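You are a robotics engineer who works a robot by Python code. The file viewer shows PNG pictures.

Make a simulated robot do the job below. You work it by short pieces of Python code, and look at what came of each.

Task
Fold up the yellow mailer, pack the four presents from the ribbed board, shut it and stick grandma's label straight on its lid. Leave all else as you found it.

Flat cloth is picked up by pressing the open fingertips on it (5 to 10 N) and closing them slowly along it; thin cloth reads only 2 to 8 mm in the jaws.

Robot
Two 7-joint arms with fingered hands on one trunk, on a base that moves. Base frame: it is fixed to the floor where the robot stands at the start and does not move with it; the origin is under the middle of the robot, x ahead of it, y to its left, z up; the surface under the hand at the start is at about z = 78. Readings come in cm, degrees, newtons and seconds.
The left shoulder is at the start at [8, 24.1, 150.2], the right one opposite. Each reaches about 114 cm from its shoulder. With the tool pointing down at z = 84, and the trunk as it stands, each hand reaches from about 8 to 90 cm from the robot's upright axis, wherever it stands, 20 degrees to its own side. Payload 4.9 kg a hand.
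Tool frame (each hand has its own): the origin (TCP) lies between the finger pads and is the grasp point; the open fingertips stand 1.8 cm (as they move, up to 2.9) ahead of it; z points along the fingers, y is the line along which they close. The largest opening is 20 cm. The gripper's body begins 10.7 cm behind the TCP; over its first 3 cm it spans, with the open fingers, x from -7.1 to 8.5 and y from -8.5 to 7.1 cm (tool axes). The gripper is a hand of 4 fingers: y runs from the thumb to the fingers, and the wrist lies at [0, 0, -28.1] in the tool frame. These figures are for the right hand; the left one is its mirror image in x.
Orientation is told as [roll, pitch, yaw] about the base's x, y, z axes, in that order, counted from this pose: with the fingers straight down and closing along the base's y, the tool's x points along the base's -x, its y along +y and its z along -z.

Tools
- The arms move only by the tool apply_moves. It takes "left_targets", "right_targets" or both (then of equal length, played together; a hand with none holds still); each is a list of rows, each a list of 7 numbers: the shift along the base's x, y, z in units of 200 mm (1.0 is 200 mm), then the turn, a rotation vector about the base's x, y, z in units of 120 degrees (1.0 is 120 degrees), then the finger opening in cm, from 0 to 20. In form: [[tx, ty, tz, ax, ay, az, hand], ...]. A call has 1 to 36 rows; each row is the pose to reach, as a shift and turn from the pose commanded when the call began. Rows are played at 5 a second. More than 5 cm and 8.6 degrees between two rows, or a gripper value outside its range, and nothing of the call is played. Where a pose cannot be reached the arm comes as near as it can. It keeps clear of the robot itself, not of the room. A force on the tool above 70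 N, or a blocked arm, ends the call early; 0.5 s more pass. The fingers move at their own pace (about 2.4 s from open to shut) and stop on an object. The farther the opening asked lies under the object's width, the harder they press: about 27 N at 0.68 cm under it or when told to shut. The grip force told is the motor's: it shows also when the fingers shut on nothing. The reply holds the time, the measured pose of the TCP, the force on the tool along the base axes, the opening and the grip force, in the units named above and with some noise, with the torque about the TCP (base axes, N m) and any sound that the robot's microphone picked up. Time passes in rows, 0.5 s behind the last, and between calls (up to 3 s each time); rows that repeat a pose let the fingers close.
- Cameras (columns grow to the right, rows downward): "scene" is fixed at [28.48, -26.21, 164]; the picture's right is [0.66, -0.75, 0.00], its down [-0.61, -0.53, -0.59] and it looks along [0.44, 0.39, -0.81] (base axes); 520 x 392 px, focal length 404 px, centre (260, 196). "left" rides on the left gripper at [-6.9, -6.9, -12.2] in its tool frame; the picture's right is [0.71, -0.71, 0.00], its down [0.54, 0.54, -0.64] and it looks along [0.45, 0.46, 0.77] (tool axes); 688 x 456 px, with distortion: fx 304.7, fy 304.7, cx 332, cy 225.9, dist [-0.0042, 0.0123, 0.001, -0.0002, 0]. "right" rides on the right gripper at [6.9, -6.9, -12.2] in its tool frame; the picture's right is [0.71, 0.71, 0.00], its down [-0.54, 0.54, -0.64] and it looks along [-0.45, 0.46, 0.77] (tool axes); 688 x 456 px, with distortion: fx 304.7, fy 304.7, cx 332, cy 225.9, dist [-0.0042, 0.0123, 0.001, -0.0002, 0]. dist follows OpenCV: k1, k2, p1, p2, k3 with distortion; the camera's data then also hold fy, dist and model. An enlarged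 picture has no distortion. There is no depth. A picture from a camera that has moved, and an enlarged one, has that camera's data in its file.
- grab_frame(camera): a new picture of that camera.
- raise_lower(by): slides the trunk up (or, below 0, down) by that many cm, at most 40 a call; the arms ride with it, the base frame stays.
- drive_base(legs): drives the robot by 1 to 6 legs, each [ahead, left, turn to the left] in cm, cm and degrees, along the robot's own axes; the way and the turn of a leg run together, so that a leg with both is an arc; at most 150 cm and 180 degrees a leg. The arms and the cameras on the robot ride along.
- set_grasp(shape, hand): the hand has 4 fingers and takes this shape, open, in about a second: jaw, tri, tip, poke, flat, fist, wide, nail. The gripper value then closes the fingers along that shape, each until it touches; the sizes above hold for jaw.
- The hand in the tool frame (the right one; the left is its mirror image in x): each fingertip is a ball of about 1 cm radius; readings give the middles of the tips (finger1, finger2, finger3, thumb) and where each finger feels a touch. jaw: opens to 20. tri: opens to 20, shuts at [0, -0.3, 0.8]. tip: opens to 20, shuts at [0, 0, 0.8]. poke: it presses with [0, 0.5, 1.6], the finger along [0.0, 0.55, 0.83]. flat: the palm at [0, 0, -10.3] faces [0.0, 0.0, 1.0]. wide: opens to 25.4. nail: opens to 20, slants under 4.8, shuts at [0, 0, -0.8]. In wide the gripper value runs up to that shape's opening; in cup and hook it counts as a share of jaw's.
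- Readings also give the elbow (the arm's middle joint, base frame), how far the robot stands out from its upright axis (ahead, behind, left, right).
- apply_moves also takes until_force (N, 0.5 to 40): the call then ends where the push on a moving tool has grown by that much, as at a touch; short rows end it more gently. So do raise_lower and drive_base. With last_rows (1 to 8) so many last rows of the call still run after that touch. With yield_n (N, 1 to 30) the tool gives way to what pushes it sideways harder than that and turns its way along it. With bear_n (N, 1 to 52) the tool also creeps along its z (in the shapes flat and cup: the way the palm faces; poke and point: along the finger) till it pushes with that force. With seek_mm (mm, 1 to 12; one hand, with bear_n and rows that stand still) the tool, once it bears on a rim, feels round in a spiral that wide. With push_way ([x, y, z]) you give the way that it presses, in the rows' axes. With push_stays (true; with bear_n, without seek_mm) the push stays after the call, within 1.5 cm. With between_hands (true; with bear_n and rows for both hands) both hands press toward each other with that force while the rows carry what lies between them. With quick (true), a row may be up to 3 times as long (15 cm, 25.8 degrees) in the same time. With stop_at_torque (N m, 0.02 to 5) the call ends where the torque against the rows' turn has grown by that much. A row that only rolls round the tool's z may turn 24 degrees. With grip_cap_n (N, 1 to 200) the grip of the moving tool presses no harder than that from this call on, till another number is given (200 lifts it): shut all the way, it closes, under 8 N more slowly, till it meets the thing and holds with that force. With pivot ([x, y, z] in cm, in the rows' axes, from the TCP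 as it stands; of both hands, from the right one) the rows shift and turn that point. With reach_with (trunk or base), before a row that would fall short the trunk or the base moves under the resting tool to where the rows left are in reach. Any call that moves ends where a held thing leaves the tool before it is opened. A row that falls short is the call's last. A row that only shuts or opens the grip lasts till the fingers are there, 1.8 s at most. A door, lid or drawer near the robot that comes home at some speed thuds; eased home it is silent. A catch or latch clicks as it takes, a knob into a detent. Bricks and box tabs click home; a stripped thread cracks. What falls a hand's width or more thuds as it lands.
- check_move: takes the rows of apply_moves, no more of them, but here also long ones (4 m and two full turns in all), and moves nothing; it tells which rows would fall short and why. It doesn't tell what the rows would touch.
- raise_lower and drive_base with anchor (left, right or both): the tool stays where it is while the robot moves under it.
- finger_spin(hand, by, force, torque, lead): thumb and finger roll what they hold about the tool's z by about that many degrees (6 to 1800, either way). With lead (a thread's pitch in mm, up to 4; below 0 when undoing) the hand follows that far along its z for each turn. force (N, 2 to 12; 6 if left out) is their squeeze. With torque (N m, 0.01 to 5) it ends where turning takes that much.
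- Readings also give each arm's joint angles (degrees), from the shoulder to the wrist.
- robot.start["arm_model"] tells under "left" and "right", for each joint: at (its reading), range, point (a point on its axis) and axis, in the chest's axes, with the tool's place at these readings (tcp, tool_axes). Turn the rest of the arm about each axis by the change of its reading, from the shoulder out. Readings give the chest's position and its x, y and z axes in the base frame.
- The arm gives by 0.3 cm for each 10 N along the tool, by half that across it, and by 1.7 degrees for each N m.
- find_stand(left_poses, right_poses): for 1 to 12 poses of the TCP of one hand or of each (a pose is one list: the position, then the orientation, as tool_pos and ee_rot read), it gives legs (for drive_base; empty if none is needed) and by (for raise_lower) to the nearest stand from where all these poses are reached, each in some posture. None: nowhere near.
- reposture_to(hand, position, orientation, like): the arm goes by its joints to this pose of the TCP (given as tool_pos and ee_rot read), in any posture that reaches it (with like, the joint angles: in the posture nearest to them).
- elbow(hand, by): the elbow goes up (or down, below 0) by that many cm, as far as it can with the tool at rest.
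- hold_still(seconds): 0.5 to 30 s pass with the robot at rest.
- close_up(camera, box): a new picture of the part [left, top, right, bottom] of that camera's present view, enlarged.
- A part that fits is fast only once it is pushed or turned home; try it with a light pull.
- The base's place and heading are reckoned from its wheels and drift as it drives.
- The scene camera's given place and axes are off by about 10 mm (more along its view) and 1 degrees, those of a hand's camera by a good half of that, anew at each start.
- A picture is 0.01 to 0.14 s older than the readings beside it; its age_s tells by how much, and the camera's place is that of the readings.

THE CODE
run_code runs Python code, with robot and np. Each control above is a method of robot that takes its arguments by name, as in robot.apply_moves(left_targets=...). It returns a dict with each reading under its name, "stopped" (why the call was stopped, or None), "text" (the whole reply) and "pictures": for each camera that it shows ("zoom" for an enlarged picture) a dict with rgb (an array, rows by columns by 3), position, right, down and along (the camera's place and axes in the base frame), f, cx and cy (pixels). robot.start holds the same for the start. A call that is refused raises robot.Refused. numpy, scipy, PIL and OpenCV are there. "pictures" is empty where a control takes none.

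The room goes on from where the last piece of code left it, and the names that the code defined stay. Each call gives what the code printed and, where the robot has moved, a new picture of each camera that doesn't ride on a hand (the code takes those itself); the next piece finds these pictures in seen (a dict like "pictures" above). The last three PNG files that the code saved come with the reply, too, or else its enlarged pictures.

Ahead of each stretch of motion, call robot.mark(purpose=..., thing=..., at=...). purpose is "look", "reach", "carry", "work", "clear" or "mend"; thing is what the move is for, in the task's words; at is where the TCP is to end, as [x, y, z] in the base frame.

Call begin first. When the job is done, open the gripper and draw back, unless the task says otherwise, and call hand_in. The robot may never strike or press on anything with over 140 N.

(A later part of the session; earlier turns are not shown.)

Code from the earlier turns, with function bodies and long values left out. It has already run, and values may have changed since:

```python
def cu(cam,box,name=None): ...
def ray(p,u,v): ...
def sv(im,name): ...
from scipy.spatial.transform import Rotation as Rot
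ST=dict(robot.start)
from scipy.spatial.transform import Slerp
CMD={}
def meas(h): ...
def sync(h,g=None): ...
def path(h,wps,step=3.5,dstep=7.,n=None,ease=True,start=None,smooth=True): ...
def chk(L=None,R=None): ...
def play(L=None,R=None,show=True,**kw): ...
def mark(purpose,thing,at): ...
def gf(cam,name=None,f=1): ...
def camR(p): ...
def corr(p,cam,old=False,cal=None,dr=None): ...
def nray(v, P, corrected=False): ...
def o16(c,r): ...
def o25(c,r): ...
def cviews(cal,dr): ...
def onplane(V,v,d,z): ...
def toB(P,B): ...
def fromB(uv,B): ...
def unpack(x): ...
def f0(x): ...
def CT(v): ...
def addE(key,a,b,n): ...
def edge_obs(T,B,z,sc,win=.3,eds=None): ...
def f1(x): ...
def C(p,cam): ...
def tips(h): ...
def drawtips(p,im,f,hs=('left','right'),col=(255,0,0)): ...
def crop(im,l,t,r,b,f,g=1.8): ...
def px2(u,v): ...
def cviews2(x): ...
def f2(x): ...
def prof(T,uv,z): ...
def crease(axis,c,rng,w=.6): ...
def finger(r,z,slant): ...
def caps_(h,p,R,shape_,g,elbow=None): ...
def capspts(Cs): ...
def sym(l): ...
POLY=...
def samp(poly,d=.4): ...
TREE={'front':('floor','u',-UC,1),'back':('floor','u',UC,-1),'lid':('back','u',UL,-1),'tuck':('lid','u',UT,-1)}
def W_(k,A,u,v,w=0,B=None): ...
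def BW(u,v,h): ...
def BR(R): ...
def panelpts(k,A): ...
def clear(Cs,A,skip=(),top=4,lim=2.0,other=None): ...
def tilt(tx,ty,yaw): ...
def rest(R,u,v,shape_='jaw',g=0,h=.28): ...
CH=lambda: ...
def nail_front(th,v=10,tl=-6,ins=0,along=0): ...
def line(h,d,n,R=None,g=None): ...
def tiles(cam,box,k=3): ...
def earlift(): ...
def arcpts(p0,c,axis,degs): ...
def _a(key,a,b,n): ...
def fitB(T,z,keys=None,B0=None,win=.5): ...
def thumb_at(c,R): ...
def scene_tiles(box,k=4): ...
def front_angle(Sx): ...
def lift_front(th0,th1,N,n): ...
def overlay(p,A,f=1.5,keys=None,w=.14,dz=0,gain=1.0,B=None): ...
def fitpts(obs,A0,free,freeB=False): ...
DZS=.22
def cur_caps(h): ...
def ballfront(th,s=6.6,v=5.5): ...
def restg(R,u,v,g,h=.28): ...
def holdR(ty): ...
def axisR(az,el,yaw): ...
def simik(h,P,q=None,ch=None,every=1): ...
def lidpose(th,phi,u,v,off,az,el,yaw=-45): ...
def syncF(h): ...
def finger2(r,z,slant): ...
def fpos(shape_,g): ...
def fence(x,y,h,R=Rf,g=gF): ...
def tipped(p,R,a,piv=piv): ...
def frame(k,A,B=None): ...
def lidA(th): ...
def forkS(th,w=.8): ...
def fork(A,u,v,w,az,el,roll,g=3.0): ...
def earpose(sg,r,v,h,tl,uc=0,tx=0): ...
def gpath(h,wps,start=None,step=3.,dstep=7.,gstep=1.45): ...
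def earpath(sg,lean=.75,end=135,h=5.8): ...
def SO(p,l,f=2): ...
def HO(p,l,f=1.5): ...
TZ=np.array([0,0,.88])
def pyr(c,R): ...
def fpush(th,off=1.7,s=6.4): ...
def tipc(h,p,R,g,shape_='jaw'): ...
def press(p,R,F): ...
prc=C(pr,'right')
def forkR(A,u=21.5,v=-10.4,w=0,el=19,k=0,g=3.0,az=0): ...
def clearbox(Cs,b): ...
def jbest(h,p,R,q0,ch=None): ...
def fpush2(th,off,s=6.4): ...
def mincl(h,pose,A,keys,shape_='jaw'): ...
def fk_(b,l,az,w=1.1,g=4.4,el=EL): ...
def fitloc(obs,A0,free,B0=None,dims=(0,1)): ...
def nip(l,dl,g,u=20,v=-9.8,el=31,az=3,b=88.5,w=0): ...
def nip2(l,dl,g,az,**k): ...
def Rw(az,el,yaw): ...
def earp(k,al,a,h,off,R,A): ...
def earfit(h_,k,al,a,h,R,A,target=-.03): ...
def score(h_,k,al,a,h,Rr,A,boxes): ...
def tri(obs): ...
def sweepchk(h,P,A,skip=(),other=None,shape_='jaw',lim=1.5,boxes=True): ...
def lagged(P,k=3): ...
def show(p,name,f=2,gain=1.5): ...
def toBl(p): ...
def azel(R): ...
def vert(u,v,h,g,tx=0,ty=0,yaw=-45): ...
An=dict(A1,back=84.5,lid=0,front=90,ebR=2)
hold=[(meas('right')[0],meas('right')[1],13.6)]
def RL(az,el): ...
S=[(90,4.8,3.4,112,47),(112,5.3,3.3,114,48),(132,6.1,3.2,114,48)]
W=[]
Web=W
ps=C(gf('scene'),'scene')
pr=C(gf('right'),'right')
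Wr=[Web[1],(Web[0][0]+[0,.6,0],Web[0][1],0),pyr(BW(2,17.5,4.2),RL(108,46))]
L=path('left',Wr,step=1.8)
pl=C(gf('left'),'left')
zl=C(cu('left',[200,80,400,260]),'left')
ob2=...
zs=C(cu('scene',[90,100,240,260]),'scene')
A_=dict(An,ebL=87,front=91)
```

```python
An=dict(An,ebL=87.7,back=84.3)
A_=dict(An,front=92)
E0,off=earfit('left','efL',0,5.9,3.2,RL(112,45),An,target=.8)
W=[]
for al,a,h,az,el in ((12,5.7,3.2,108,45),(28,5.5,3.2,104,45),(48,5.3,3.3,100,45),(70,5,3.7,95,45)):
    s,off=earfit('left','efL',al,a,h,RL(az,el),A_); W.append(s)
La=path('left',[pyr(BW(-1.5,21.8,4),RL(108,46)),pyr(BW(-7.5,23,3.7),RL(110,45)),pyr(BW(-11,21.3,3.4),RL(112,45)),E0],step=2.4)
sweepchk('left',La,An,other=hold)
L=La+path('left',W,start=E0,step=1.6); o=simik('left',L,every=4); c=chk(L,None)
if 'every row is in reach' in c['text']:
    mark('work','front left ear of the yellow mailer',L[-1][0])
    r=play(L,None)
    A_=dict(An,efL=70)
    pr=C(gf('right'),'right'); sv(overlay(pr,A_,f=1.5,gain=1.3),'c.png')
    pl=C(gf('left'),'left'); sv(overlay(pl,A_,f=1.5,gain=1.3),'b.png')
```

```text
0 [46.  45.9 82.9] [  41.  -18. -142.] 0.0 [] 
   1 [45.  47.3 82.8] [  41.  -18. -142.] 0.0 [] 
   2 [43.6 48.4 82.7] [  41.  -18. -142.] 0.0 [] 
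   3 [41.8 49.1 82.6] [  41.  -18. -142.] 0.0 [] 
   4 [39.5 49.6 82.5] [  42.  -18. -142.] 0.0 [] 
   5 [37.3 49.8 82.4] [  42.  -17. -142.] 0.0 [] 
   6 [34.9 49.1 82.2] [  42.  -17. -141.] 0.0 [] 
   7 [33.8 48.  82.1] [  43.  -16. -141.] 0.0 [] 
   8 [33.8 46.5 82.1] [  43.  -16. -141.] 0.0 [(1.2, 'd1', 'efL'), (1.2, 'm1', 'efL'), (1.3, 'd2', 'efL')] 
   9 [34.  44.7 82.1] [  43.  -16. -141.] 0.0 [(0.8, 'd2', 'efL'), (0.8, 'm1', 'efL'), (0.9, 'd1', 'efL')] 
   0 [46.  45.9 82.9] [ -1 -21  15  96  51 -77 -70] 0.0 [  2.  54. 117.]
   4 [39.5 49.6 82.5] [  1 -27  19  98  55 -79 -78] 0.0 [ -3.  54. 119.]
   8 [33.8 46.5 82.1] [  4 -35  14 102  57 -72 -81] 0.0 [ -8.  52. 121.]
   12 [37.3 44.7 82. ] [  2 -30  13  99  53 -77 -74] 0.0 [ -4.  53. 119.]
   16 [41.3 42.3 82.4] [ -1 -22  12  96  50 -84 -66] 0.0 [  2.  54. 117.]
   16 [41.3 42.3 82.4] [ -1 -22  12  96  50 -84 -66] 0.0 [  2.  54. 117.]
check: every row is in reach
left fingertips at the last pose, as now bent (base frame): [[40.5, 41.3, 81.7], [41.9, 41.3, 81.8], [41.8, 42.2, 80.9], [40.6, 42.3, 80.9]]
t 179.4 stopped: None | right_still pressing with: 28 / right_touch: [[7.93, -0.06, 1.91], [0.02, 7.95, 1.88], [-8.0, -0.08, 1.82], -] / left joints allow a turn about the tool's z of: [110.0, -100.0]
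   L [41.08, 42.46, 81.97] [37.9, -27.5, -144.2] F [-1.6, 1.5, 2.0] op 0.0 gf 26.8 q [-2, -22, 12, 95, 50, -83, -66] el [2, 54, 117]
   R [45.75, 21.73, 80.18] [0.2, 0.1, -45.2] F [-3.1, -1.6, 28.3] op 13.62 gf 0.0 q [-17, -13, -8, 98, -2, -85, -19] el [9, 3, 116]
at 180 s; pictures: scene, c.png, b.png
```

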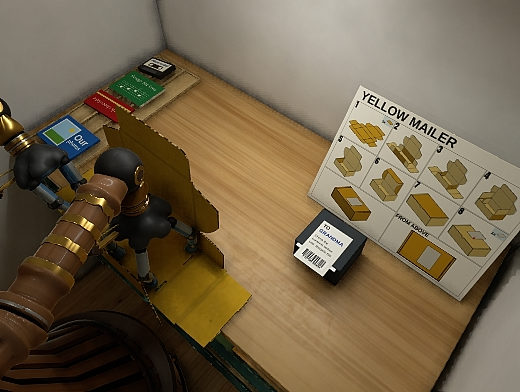

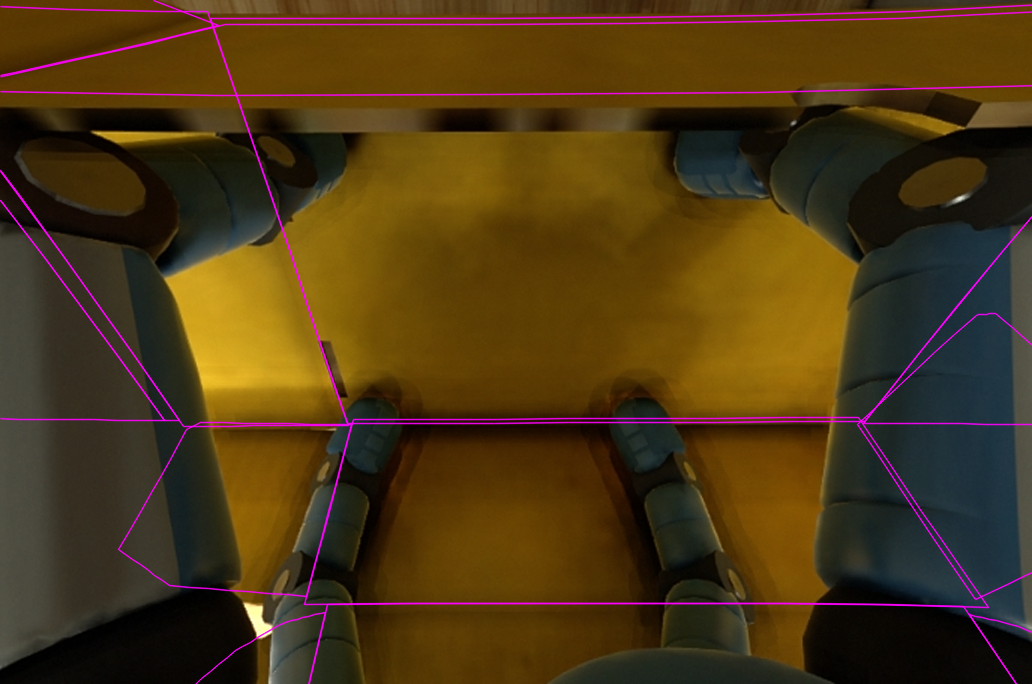

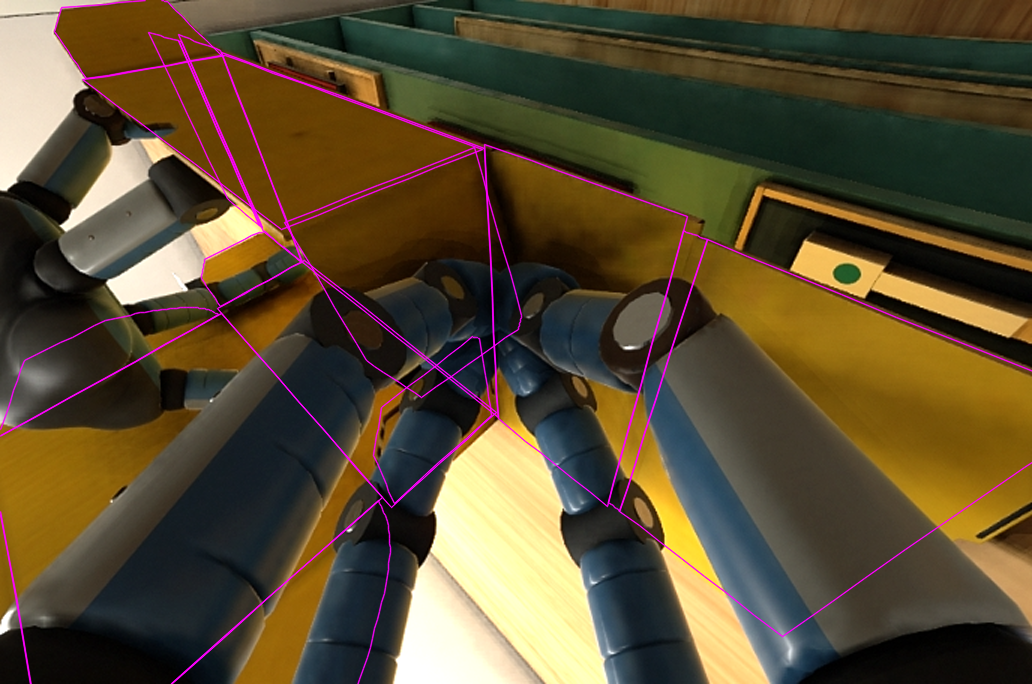

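```python
A_=dict(An,front=90)
Wef=[earfit('left','efL',al,a,h,RL(az,el),A_)[0] for al,a,h,az,el in ((90,4.7,4.5,92,45),(112,4.9,4.8,88,45),(133,5.4,4.9,85,44))]
L=path('left',Wef,step=1.4)
mark('work','front left ear of the yellow mailer',L[-1][0])
r=play(L,None)
A_=dict(An,efL=133)
pr=C(gf('right'),'right'); sv(overlay(pr,A_,f=1.5,gain=1.3),'c.png')
pl=C(gf('left'),'left'); sv(overlay(pl,A_,f=1.5,gain=1.3),'b.png')
```

```text
t 181.4 stopped: None | left_touch: [[-3.64, -0.13, -0.39], -, -, -] / right_still pressing with: 28 / right_touch: [[8.03, 0.05, 1.96], [-0.15, 7.96, 1.93], [-8.01, 0.02, 2.04], -] / left joints allow a turn about the tool's z of: [120.0, -240.0]
   L [42.3, 36.81, 83.35] [33.9, -33.7, -145.5] F [0.7, 1.6, -0.5] op 0.0 gf 27.3 q [-4, -18, 7, 94, 48, -87, -56] el [5, 54, 116]
   R [45.76, 21.7, 80.21] [0.1, 0.2, -45.2] F [-4.5, -2.3, 28.6] op 13.68 gf 0.1 q [-17, -13, -8, 98, -2, -85, -19] el [9, 4, 116]
at 181 s; pictures: scene, c.png, b.png
```

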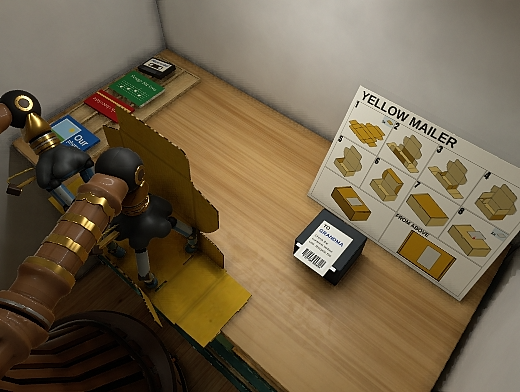

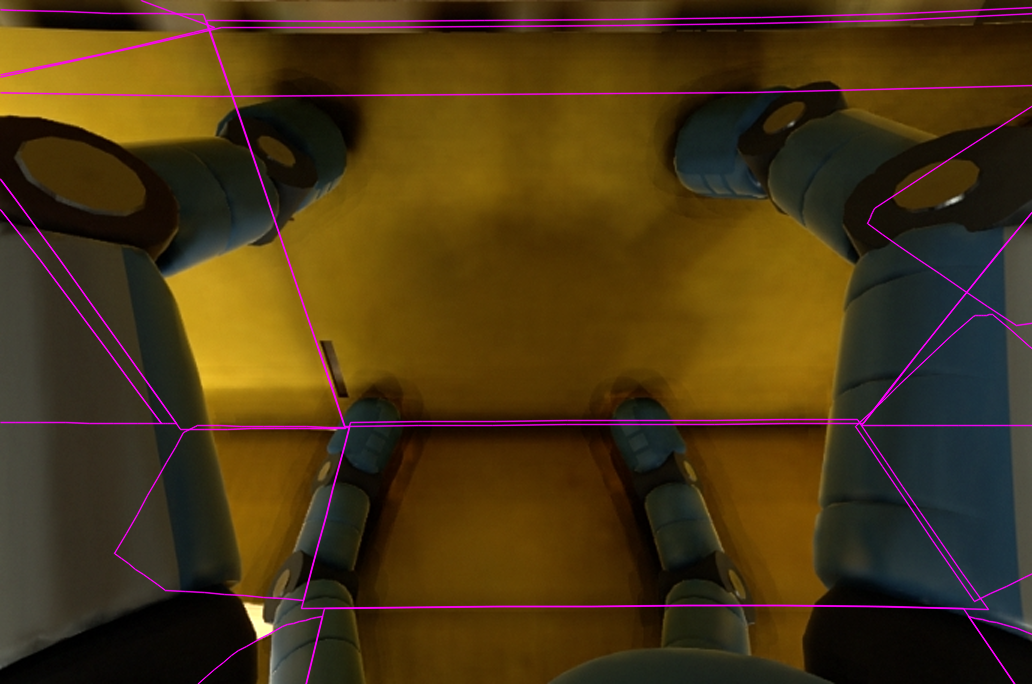

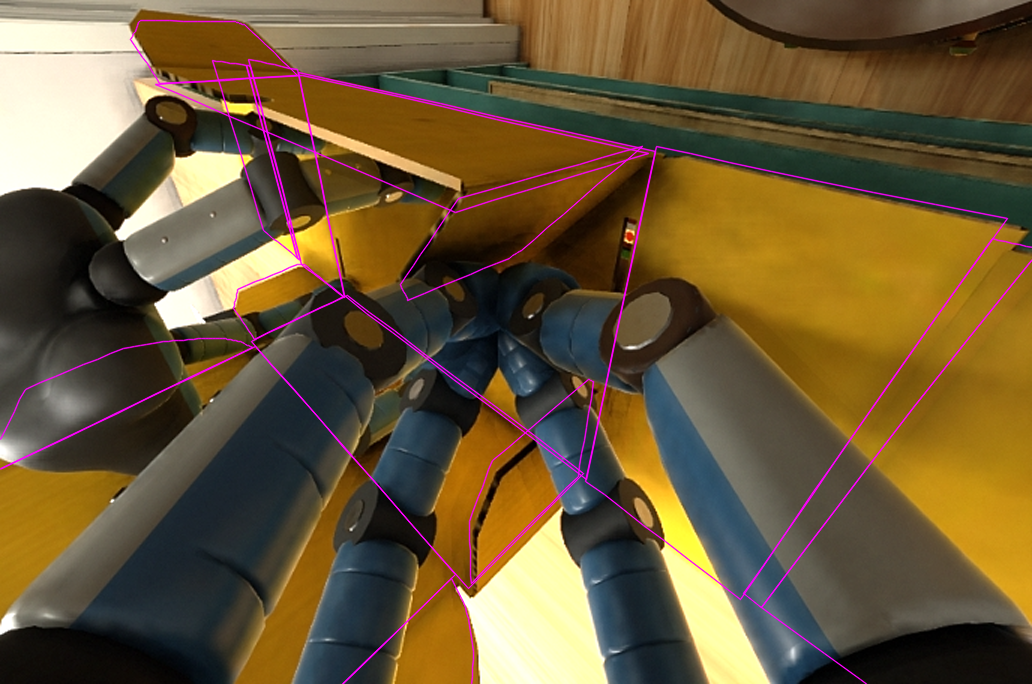

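```python
L=path('left',[Wef[1],(Wef[0][0]+[0,.7,0],Wef[0][1],0),pyr(BW(-4.5,18.5,4.6),RL(98,44)),pyr(BW(-7.5,24,4.6),RL(108,42))],step=2.0)
mark('reach','left side panel of the yellow mailer',L[-1][0])
r=play(L,None)
A_=dict(An,efL=88,front=86)
pl=C(gf('left'),'left'); sv(overlay(pl,A_,f=1.5,gain=1.3),'b.png'); plA=pl
pr=C(gf('right'),'right'); sv(overlay(pr,A_,f=1.5,gain=1.3),'c.png')
zl=C(cu('left',[130,130,350,320]),'left'); sv(overlay(zl,A_,f=1.5,gain=1.5),'a.png')
```

```text
t 183.9 stopped: None | right_still pressing with: 28 / right_touch: [[7.98, -0.06, 2.08], [-0.12, 8.07, 1.8], [-8.01, -0.08, 1.89], -] / left joints allow a turn about the tool's z of: [90.0, -60.0]
   L [37.14, 51.07, 82.79] [45.2, -20.2, -143.2] F [-0.3, 0.5, -0.1] op 0.0 gf 26.7 q [2, -28, 22, 96, 59, -83, -82] el [-3, 54, 119]
   R [45.71, 21.74, 80.19] [0.1, 0.3, -45.1] F [-4.3, -1.2, 27.0] op 13.65 gf 0.0 q [-17, -13, -8, 98, -2, -85, -19] el [9, 4, 116]
at 184 s; pictures: scene, b.png, c.png, a.png
```

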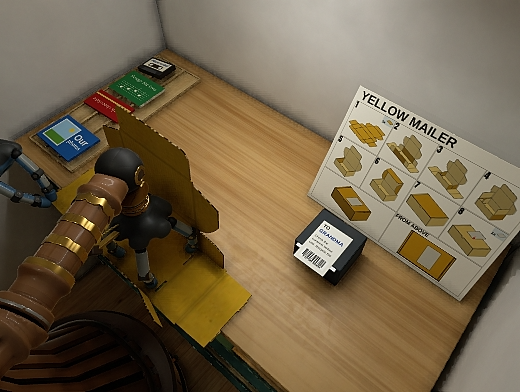

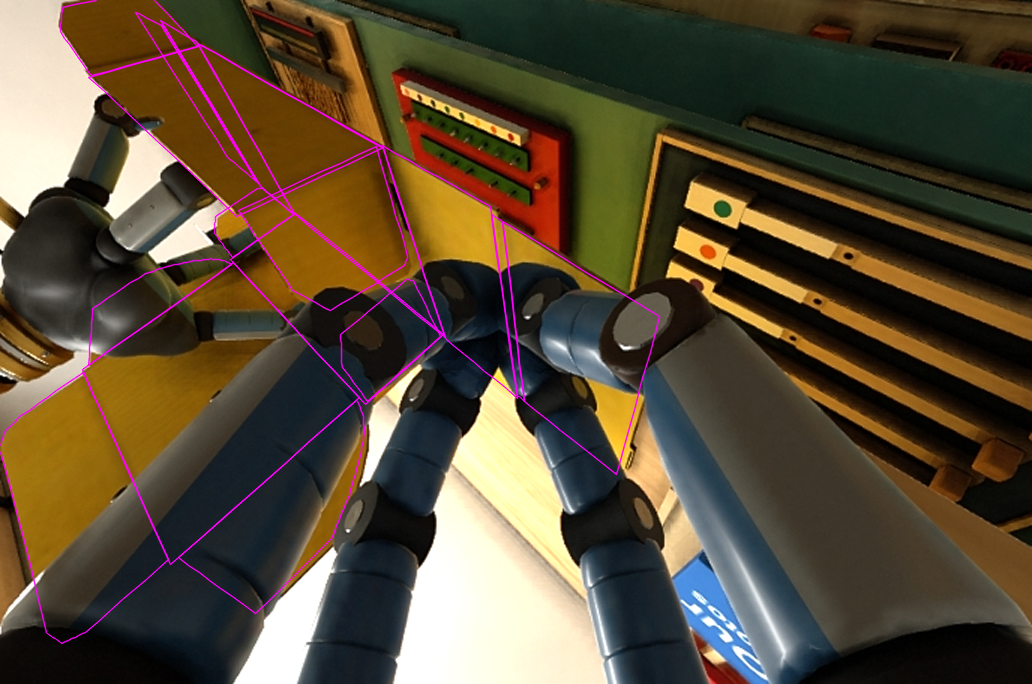

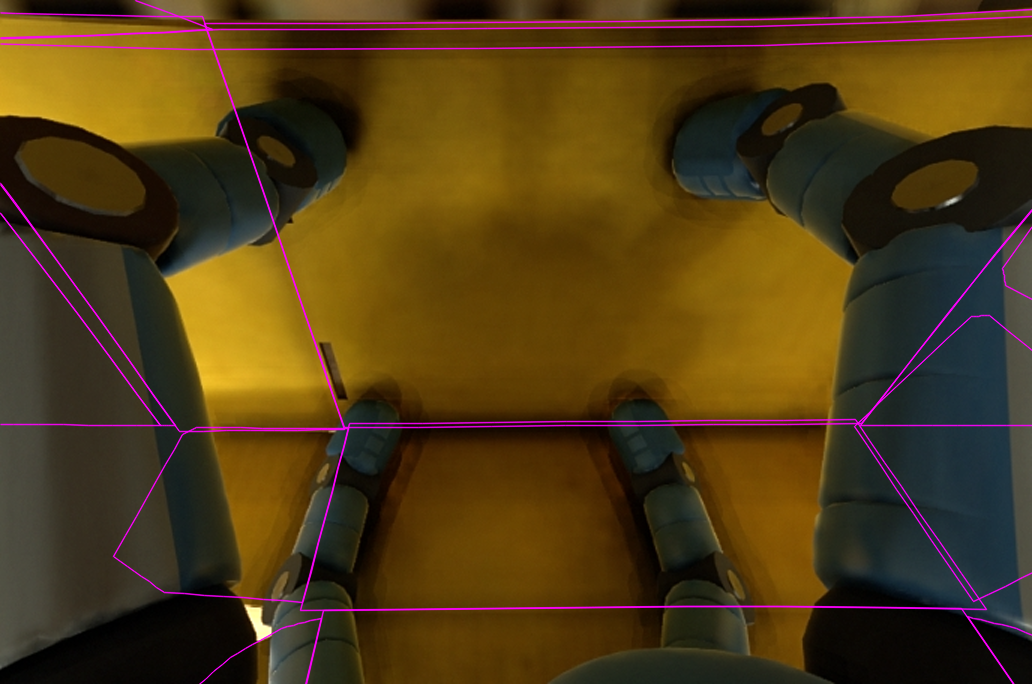

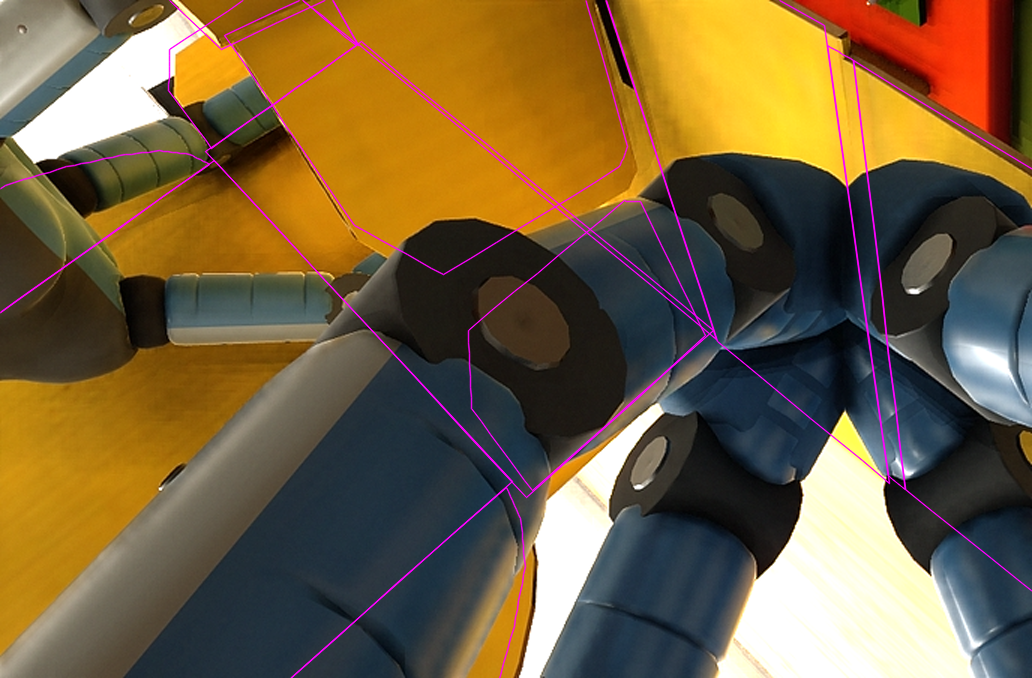

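```python
An=dict(An,efL=87,front=85)
X,e=tri([(plA,(663/1.5,128/1.5),0),(prc,(658/1.5,68/1.5),0)]); print(X,e)
print(tri([(plA,(570/1.5,130/1.5),0),(prc,(568/1.5,133/1.5),0)]))
for x in (X[0],X[0]-2):
    for nm,px in (('green',(722,207)),('orange',(709,252)),('purple',(695,285)),('knob1',(1000,460)),('knob2',(950,483)),('frame',(630,290)),('red',(565,255))):
        o,d=ray(plA,px[0]/1.5,px[1]/1.5); print(round(x,1),nm,(o+d*(x-o[0])/d[0]).round(1))
zl=C(cu('left',[400,130,688,400]),'left'); show(zl,'a.png',1.5,1.5)
zs=C(cu('scene',[0,140,110,240]),'scene'); show(zs,'b.png',2,2.2)
```

```text
[44.501886   42.11189608 57.16700118] [0.03, 0.03]
(array([47.84113975, 33.20852894, 57.47285328]), [0.4, 0.4])
44.5 green [44.5 50.2 63. ]
44.5 orange [44.5 51.7 67. ]
44.5 purple [44.5 52.5 69.8]
44.5 knob1 [44.5 66.1 70.6]
44.5 knob2 [44.5 65.2 72.8]
44.5 frame [44.5 50.1 72.3]
44.5 red [44.5 45.5 72.5]
42.5 green [42.5 51.1 65.6]
42.5 orange [42.5 52.5 69.3]
42.5 purple [42.5 53.2 71.7]
42.5 knob1 [42.5 65.4 72.5]
42.5 knob2 [42.5 64.5 74.4]
42.5 frame [42.5 51.  74. ]
42.5 red [42.5 46.9 74.1]
at 184 s; pictures: a.png, b.png
```

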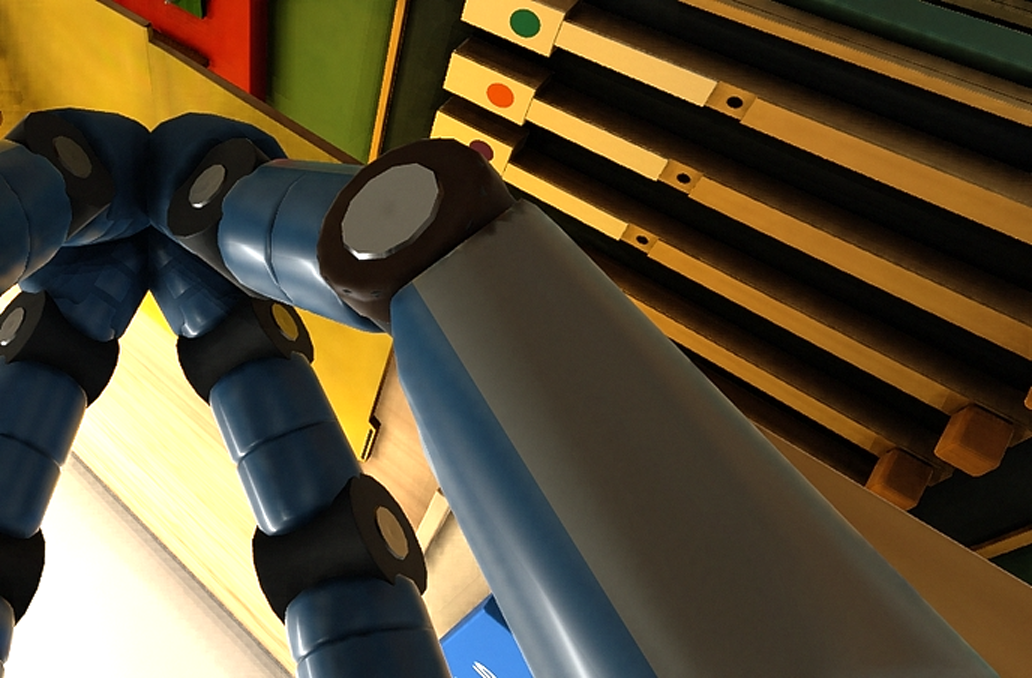

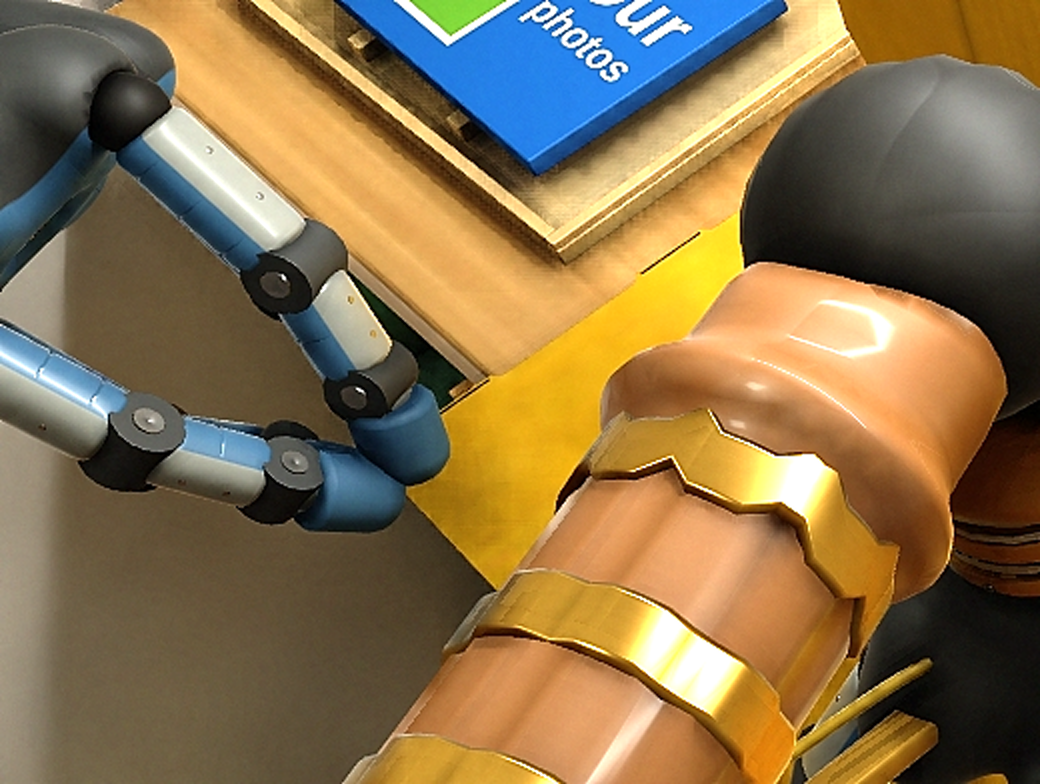

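```python
print(CMD['left'][0],meas('left')[0],CMD['right'][0],meas('right')[0]); print(TREE)
def sideA(sd,so,st,si,A=None): return dict(An if A is None else A,**{'so'+sd:so,'st'+sd:st,'si'+sd:si})
def sidefit(h_,sd,A,u,vv,R,target=-.03,off=1.7):
    sg=1 if sd=='L' else -1
    for _ in range(3):
        s=pyr(W_('si'+sd,A,u,sg*vv,-off),R); off+=target-mincl(h_,s,A,['si'+sd])
    return pyr(W_('si'+sd,A,u,sg*vv,-off),R),off
SL=[(0,0,0,-5.6,26.7,135,20),(6,6,6,-5.6,26.7,135,20),(22,7,7,-5.2,26.5,131,22),(45,7,7,-3.3,26.3,122,28),(70,7,7,-1.3,26.2,108,35),(89,8,8,0,26.1,96,42)]
WL=[]
for so,st,si,u,vv,az,el in SL:
    A_=sideA('L',so,st,si); s,off=sidefit('left','L',A_,u,vv,RL(az,el),target=.35 if so==0 else -.03); WL.append(s); Cs=caps_('left',s[0],s[1],'jaw',0)
    P_,R_,N_=capspts(Cs); low=P_[:,2]-R_<78.1
    print(so,round(off,2),(s[0]+s[1]@TZ).round(1),clear(Cs,A_,top=5,lim=4,skip=('table',)),'xmax below top',(P_[low,0]+R_[low]).max().round(1) if low.any() else None,clearbox(Cs,[46,95,56.5,77,78,81]))
```

```text
[37.32495127 50.80847983 83.26883493] [37.14 51.07 82.79] [45.94124917 21.64617385 79.49648557] [45.71 21.74 80.19]
{'front': ('floor', 'u', -7.92, 1), 'back': ('floor', 'u', 7.92, -1), 'lid': ('back', 'u', 15.76, -1), 'tuck': ('lid', 'u', 31.11, -1), 'efL': ('front', 'v', 12.02, 1), 'ebL': ('back', 'v', 12.02, 1), 'soL': ('floor', 'v', 12.29, 1), 'stL': ('soL', 'v', 20.14, 1), 'siL': ('stL', 'v', 20.82, 1), 'dL': ('lid', 'v', 11.2, 1), 'efR': ('front', 'v', -12.02, -1), 'ebR': ('back', 'v', -12.02, -1), 'soR': ('floor', 'v', -12.29, -1), 'stR': ('soR', 'v', -20.14, -1), 'siR': ('stR', 'v', -20.82, -1), 'dR': ('lid', 'v', -11.2, -1)}
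0 5.82 [39.4 52.9 72.4] [(-0.7, 'm1', 'siL'), (0.3, 'p1', 'siL'), (1.3, 'd1', 'siL'), (3.4, 'wrist', 'lwall'), (3.9, 'm0', 'siL')] xmax below top 41.2 (6.5, 'p2')
6 4.01 [39.4 53.8 77.2] [(-0.2, 'm1', 'siL'), (0.1, 'd1', 'siL'), (2.1, 'p1', 'siL'), (2.3, 'd0', 'siL'), (2.3, 'm0', 'siL')] xmax below top 41.2 (5.2, 'd2')
22 2.75 [39.8 52.6 82.6] [(-0.0, 'd1', 'siL'), (0.1, 'm1', 'siL'), (0.9, 'd0', 'siL'), (1.0, 'm0', 'siL'), (2.0, 'd2', 'siL')] xmax below top None (5.2, 'd2')
45 1.83 [41.7 48.8 88.1] [(0.0, 'd0', 'siL'), (-0.0, 'd1', 'siL'), (-0.0, 'm0', 'siL'), (0.6, 'm1', 'siL'), (1.3, 'd2', 'siL')] xmax below top None (8.1, 'm2')
70 1.71 [43.7 43.6 91.5] [(-0.0, 'd0', 'siL'), (0.1, 'd1', 'siL'), (0.9, 'm0', 'siL'), (1.0, 'd3', 'siL'), (1.1, 'd2', 'siL')] xmax below top None (11.9, 'p2')
89 1.51 [45.  38.6 92.3] [(-0.0, 'd0', 'siL'), (0.0, 'd1', 'siL'), (0.6, 'd3', 'siL'), (0.7, 'd2', 'siL'), (1.7, 'm0', 'siL')] xmax below top None (15.5, 'p2')
at 184 s; pictures: none, as the robot has not moved
```

```python
def RL2(az,el): return Rw(az,el,az-225)
SL=[(0,0,0,-6.05,27.1,135,14),(6,6,6,-6.05,27.1,135,14),(22,7,7,-5.5,26.9,131,18),(45,7,7,-3.5,26.5,120,27),(70,7,7,-1.3,26.2,105,35),(89,8,8,0,26.1,92,42)]
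WL=[]
for so,st,si,u,vv,az,el in SL:
    A_=sideA('L',so,st,si); s,off=sidefit('left','L',A_,u,vv,RL2(az,el),target=.3 if so==0 else -.03); WL.append(s); Cs=caps_('left',s[0],s[1],'jaw',0)
    P_,R_,N_=capspts(Cs); low=P_[:,2]-R_<78.1
    print(so,round(off,2),(s[0]+s[1]@TZ).round(1),clear(Cs,A_,top=5,lim=5,skip=('table',)),'xmax below top',(P_[low,0]+R_[low]).max().round(1) if low.any() else None,clearbox(Cs,[46,95,56.5,77,78,81]))
sync('left')
z0=WL[0][1][:,2]; hz=np.r_[z0[:2],0]/np.linalg.norm(z0[:2])
Pa=(WL[0][0]-hz*4.6+[0,0,3.5],Slerp([0,1],Rot.from_matrix([CMD['left'][1],WL[0][1]]))(.6).as_matrix(),0); Pb=(WL[0][0]-hz*4.2+[0,0,.1],WL[0][1],0)
La=path('left',[Pa,Pb,WL[0]],step=1.8)
sweepchk('left',La,An,skip=('table',),lim=4); o=simik('left',La+path('left',WL[1:],start=WL[0]),every=3); c=chk(La,None)
```

```text
0 3.16 [39.  53.3 75.1] [(0.3, 'd0', 'siL'), (0.3, 'd1', 'siL'), (0.4, 'm0', 'siL'), (0.4, 'm1', 'siL'), (2.4, 'wrist', 'lwall')] xmax below top 40.6 (6.1, 'd1')
6 2.69 [39.  53.8 78.6] [(-0.0, 'd0', 'siL'), (0.3, 'm0', 'siL'), (0.7, 'd1', 'siL'), (1.2, 'm1', 'siL'), (1.9, 'wrist', 'lwall')] xmax below top 40.4 (5.8, 'd1')
22 2.79 [39.5 52.9 82.8] [(-0.0, 'd0', 'siL'), (-0.0, 'm0', 'siL'), (1.2, 'd1', 'siL'), (1.8, 'wrist', 'lwall'), (1.9, 'm1', 'siL')] xmax below top None (5.8, 'd2')
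45 2.14 [41.5 49.2 88.1] [(-0.0, 'd0', 'siL'), (0.0, 'm0', 'siL'), (0.7, 'd1', 'siL'), (1.2, 'd3', 'siL'), (1.8, 'd2', 'siL')] xmax below top None (6.8, 'p2')
70 1.78 [43.7 43.7 91.4] [(-0.0, 'd0', 'siL'), (0.3, 'd1', 'siL'), (0.9, 'd3', 'siL'), (1.0, 'm0', 'siL'), (1.2, 'd2', 'siL')] xmax below top None (10.8, 'p2')
89 1.49 [45.  38.6 92.3] [(-0.0, 'd0', 'siL'), (0.0, 'd1', 'siL'), (0.6, 'd3', 'siL'), (0.7, 'd2', 'siL'), (1.8, 'm0', 'siL')] xmax below top None (15.3, 'p2')
   0 [36.6 52.5 82.3] [  48.  -22. -141.] 0.0 [(1.9, 'd2', 'siL'), (1.9, 'd3', 'siL'), (2.4, 'wrist', 'lwall')] 
   1 [36.2 53.9 81.7] [  50.  -24. -139.] 0.0 [(0.6, 'wrist', 'lwall'), (1.4, 'd2', 'siL'), (1.7, 'd3', 'siL')] 
   2 [35.7 55.2 81. ] [  53.  -26. -136.] 0.0 [(-1.1, 'wrist', 'lwall'), (1.0, 'd2', 'siL'), (1.6, 'd3', 'siL')] 
   3 [35.4 56.3 80.2] [  56.  -29. -134.] 0.0 [(-2.3, 'wrist', 'lwall'), (1.2, 'd2', 'siL'), (1.6, 'd1', 'siL')] 
   4 [35.1 57.  79.3] [  59.  -31. -131.] 0.0 [(-3.0, 'wrist', 'lwall'), (1.5, 'd1', 'siL'), (1.7, 'd2', 'siL')] 
   5 [35.1 57.1 78.3] [  62.  -35. -128.] 0.0 [(-2.8, 'wrist', 'lwall'), (1.3, 'd1', 'siL'), (1.7, 'd0', 'siL')] 
   6 [35.2 57.1 76.8] [  66.  -38. -125.] 0.0 [(-2.1, 'wrist', 'lwall'), (1.4, 'd1', 'siL'), (1.7, 'd0', 'siL')] 
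   7 [35.3 56.9 75.6] [  69.  -41. -123.] 0.0 [(-1.2, 'wrist', 'lwall'), (2.0, 'd1', 'siL'), (2.1, 'd0', 'siL')] 
   8 [35.5 56.7 75.4] [  71.  -43. -121.] 0.0 [(-0.5, 'wrist', 'lwall'), (2.0, 'd0', 'siL'), (2.0, 'd1', 'siL')] 
   9 [36.2 56.  75.3] [  71.  -43. -121.] 0.0 [(0.2, 'wrist', 'lwall'), (1.5, 'd0', 'siL'), (1.5, 'd1', 'siL')] 
   10 [37.3 55.  75.3] [  71.  -43. -121.] 0.0 [(0.9, 'd0', 'siL'), (0.9, 'd1', 'siL'), (1.3, 'wrist', 'lwall')] 
   11 [38.4 53.9 75.3] [  71.  -43. -121.] 0.0 [(0.3, 'd0', 'siL'), (0.3, 'd1', 'siL'), (0.4, 'm0', 'siL')] 
   0 [36.6 52.5 82.3] [  4 -27  25  93  62 -84 -84] 0.0 [ -2.  54. 119.]
   3 [35.4 56.3 80.2] [  7 -23  32  80  71 -88 -89] 0.0 [ -0.  54. 118.]
   6 [35.2 57.1 76.8] [ 11 -17  38  60  79 -90 -95] 0.0 [  4.  54. 117.]
   9 [36.2 56.  75.3] [ 13 -14  39  51  82 -89 -96] 0.0 [  6.  54. 116.]
   12 [38.4 54.3 77.6] [ 15 -18  29  59  87 -85 -91] 0.0 [  4.  52. 117.]
   15 [39.6 52.5 85.3] [ 14 -27  23  86  81 -82 -73] 0.0 [ -2.  51. 119.]
   18 [42.7 46.5 91. ] [  6 -26  17 103  66 -86 -57] 0.0 [ -2.  53. 118.]
   21 [44.6 40.9 92.7] [ -1 -21  13 107  55 -91 -51] 0.0 [  2.  54. 117.]
   22 [45.  39.3 92.8] [ -3 -19  11 108  52 -93 -50] 0.0 [  3.  54. 117.]
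check: every row is in reach
left fingertips at the last pose, as now bent (base frame): [[38.7, 52.6, 75.7], [39.7, 53.5, 75.7], [39.4, 53.7, 74.4], [38.4, 52.9, 74.5]]
at 184 s; pictures: scene
```

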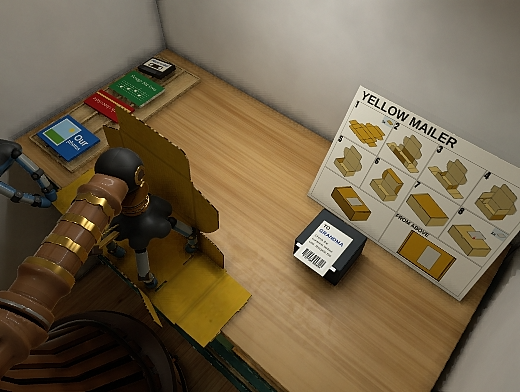

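```python
SL=[(0,0,0,-6.2,26.6,150,15),(6,6,6,-6.2,26.6,148,15),(22,7,7,-5.7,26.6,139,19),(45,7,7,-3.7,26.4,124,28),(70,7,7,-1.3,26.2,106,36),(89,8,8,0,26.1,92,42)]
WL=[]
for so,st,si,u,vv,az,el in SL:
    A_=sideA('L',so,st,si); s,off=sidefit('left','L',A_,u,vv,RL2(az,el),target=.3 if so==0 else -.03); WL.append(s); Cs=caps_('left',s[0],s[1],'jaw',0)
    P_,R_,N_=capspts(Cs); low=P_[:,2]-R_<78.1
    print(so,round(off,2),(s[0]+s[1]@TZ).round(1),clear(Cs,A_,top=5,lim=8,skip=('table',)),'xmax below top',(P_[low,0]+R_[low]).max().round(1) if low.any() else None,clearbox(Cs,[46,95,56.5,77,78,81]))
sl=Slerp([0,1],Rot.from_matrix([CMD['left'][1],WL[0][1]]))
Pa=(WL[0][0]+[-4.6,-1.0,5.5],sl(.55).as_matrix(),0); Pb=(WL[0][0]+[-4.4,.3,.3],sl(.97).as_matrix(),0)
La=path('left',[Pa,Pb,WL[0]],step=1.9)
sweepchk('left',La,An,skip=('table',),lim=5); Lr=path('left',WL[1:],start=WL[0],step=2.2); o=simik('left',La+Lr,every=3); c=chk(La+Lr,None)
print([min([c_[0] for c_ in clear(caps_('left',p,Rr,'jaw',0),An,lim=30,top=99,skip=tuple(POLY)+('table',))]) for p,Rr,g in La+Lr], ST['stands out'])
```

```text
0 3.76 [38.8 52.8 74.5] [(0.2, 'm1', 'siL'), (0.4, 'd1', 'siL'), (0.7, 'm0', 'siL'), (0.8, 'd0', 'siL'), (2.7, 'p1', 'siL')] xmax below top 40.4 (6.8, 'd1')
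6 2.82 [38.8 53.3 78.3] [(-0.0, 'd0', 'siL'), (0.3, 'm0', 'siL'), (0.6, 'd1', 'siL'), (0.7, 'm1', 'siL'), (2.1, 'd3', 'siL')] xmax below top 40.4 (6.1, 'd1')
22 2.92 [39.3 52.7 82.5] [(-0.0, 'd0', 'siL'), (-0.0, 'm0', 'siL'), (1.3, 'd1', 'siL'), (1.7, 'm1', 'siL'), (2.1, 'd3', 'siL')] xmax below top None (6.1, 'd2')
45 2.37 [41.3 49.4 87.9] [(0.0, 'd0', 'siL'), (-0.0, 'm0', 'siL'), (1.0, 'd1', 'siL'), (1.4, 'd3', 'siL'), (2.0, 'm1', 'siL')] xmax below top None (7.3, 'p2')
70 1.8 [43.7 43.7 91.4] [(-0.0, 'd0', 'siL'), (0.3, 'd1', 'siL'), (0.9, 'd3', 'siL'), (0.9, 'm0', 'siL'), (1.3, 'd2', 'siL')] xmax below top None (10.9, 'p2')
89 1.49 [45.  38.6 92.3] [(-0.0, 'd0', 'siL'), (0.0, 'd1', 'siL'), (0.6, 'd3', 'siL'), (0.7, 'd2', 'siL'), (1.8, 'm0', 'siL')] xmax below top None (15.3, 'p2')
   0 [36.3 51.2 82.7] [  47.  -21. -140.] 0.0 [(2.4, 'd2', 'siL'), (2.4, 'd3', 'siL'), (3.4, 'd0', 'siL')] 
   1 [35.5 51.3 82.5] [  50.  -23. -137.] 0.0 [(2.3, 'd2', 'siL'), (2.6, 'd3', 'siL'), (3.1, 'm2', 'siL')] 
   2 [34.8 51.5 82.1] [  52.  -25. -133.] 0.0 [(2.3, 'd2', 'siL'), (2.9, 'd3', 'siL'), (3.0, 'm2', 'siL')] 
   3 [34.1 51.7 81.5] [  55.  -27. -130.] 0.0 [(2.3, 'd2', 'siL'), (3.0, 'm2', 'siL'), (3.1, 'd1', 'siL')] 
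   4 [33.6 52.  80.9] [  58.  -29. -126.] 0.0 [(2.2, 'd2', 'siL'), (2.9, 'd1', 'siL'), (3.1, 'm2', 'siL')] 
   5 [33.5 52.3 80.1] [  60.  -31. -122.] 0.0 [(2.1, 'd2', 'siL'), (2.5, 'd1', 'siL'), (3.1, 'd3', 'siL')] 
   6 [33.5 52.7 78.6] [  63.  -34. -117.] 0.0 [(1.8, 'd1', 'siL'), (2.0, 'd2', 'siL'), (2.7, 'd0', 'siL')] 
   7 [33.6 53.1 76.8] [  65.  -37. -113.] 0.0 [(1.8, 'd1', 'siL'), (2.7, 'd0', 'siL'), (2.7, 'd2', 'siL')] 
   8 [33.6 53.4 75.4] [  67.  -40. -109.] 0.0 [(2.4, 'd1', 'siL'), (2.9, 'm1', 'siL'), (3.1, 'd0', 'siL')] 
   9 [33.8 53.5 75. ] [  69.  -42. -106.] 0.0 [(2.6, 'd1', 'siL'), (3.0, 'm1', 'siL'), (3.2, 'd0', 'siL')] 
   10 [34.8 53.5 74.8] [  69.  -43. -106.] 0.0 [(1.9, 'd1', 'siL'), (2.2, 'm1', 'siL'), (2.6, 'd0', 'siL')] 
   11 [36.4 53.4 74.7] [  69.  -43. -106.] 0.0 [(0.9, 'd1', 'siL'), (0.9, 'm1', 'siL'), (1.7, 'd0', 'siL')] 
   12 [38.1 53.2 74.7] [  69.  -43. -105.] 0.0 [(0.2, 'm1', 'siL'), (0.4, 'd1', 'siL'), (0.7, 'm0', 'siL')] 
   0 [36.3 51.2 82.7] [  4 -29  22  95  62 -82 -83] 0.0 [ -4.  53. 119.]
   3 [34.1 51.7 81.5] [ 12 -31  22  89  74 -79 -87] 0.0 [ -5.  51. 120.]
   6 [33.5 52.7 78.6] [ 19 -29  22  75  86 -77 -92] 0.0 [ -3.  48. 119.]
   9 [33.8 53.5 75. ] [ 26 -24  23  58  95 -78 -98] 0.0 [  1.  48. 118.]
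   12 [38.1 53.2 74.7] [ 27 -22  19  57  97 -75 -96] 0.0 [  2.  48. 117.]
   15 [38.1 53.8 79.1] [ 26 -26  19  70  94 -75 -88] 0.0 [ -1.  47. 118.]
   18 [39.1 52.9 84.2] [ 20 -29  20  86  84 -77 -74] 0.0 [ -3.  48. 119.]
   21 [41.2 49.5 88.8] [ 13 -30  17  99  72 -80 -61] 0.0 [ -4.  50. 119.]
   24 [43.3 44.9 91.8] [  6 -26  14 106  61 -87 -53] 0.0 [ -1.  52. 118.]
   27 [44.7 40.7 92.7] [  0 -21  11 108  53 -92 -51] 0.0 [  2.  54. 117.]
   28 [45.  39.3 92.8] [ -1 -19  10 108  51 -94 -50] 0.0 [  4.  54. 117.]
check: every row is in reach
left fingertips at the last pose, as now bent (base frame): [[44.5, 38.0, 92.7], [45.8, 38.0, 92.7], [45.7, 38.9, 91.7], [44.4, 39.0, 91.8]]
[4.0, 3.7, 3.5, 3.5, 3.8, 4.3, 4.9, 5.8, 7.0, 8.0, 8.2, 8.4, 8.8, 8.1, 7.6, 7.0, 5.9, 5.0, 4.3, 4.3, 4.6, 5.2, 6.1, 7.3, 8.7, 10.2, 11.8, 13.5, 15.4] [47.3, 30.0, 48.6, 33.7]
at 184 s; pictures: scene
```

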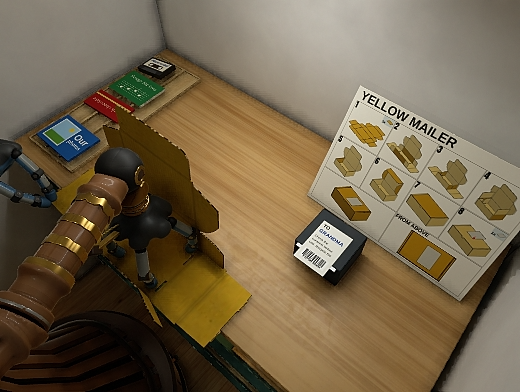

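```python
pm,Rm=meas('right'); Rv=BR(tilt(0,0,-45)); pn=np.r_[BW(.1,-5.7,0)[:2],80.25]
R=[(np.r_[CMD['right'][0][:2],80.0],Rv,13.6),(np.r_[pm[:2],80.7],Rv,13.6),(np.r_[pm[:2],80.8],Rv,13.6),(np.r_[(pm[:2]+pn[:2])/2,80.8],Rv,13.6),(pn+[0,0,.55],Rv,13.6),(pn+[0,0,.5],Rv,13.6),(pn+[0,0,.2],Rv,13.6),(pn-[0,0,.1],Rv,13.6),(pn-[0,0,.45],Rv,13.6),(pn-[0,0,.75],Rv,13.6)]
mark('reach','left side panel of the yellow mailer',La[-1][0])
r=play(La,R)
pl=C(gf('left'),'left'); sv(overlay(pl,An,f=1.5,gain=1.3),'b.png')
pr=C(gf('right'),'right'); sv(overlay(pr,An,f=1.5,gain=1.3),'c.png')
zs=C(cu('scene',[0,100,260,360]),'scene'); sv(overlay(zs,An,f=2,dz=DZS,gain=1.5),'a.png')
```

```text
t 187.0 stopped: None | right_touch: [[8.13, -0.09, 1.9], [0.03, 8.0, 1.88], [-7.9, 0.25, 1.87], -] / left joints allow a turn about the tool's z of: [30.0, -290.0] / right joints allow a turn about the tool's z of: [180.0, -160.0]
   L [38.2, 52.94, 74.65] [69.2, -42.8, -105.4] F [0.6, 0.3, 1.1] op 0.0 gf 27.0 q [14, -24, 21, 58, 107, -69, -98] el [0, 51, 118]
   R [44.86, 20.6, 80.22] [0.2, 0.2, -45.1] F [-3.6, -0.8, 27.7] op 13.64 gf 0.0 q [-17, -15, -7, 100, -2, -85, -20] el [8, 3, 116]
at 187 s; pictures: scene, b.png, c.png, a.png
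```

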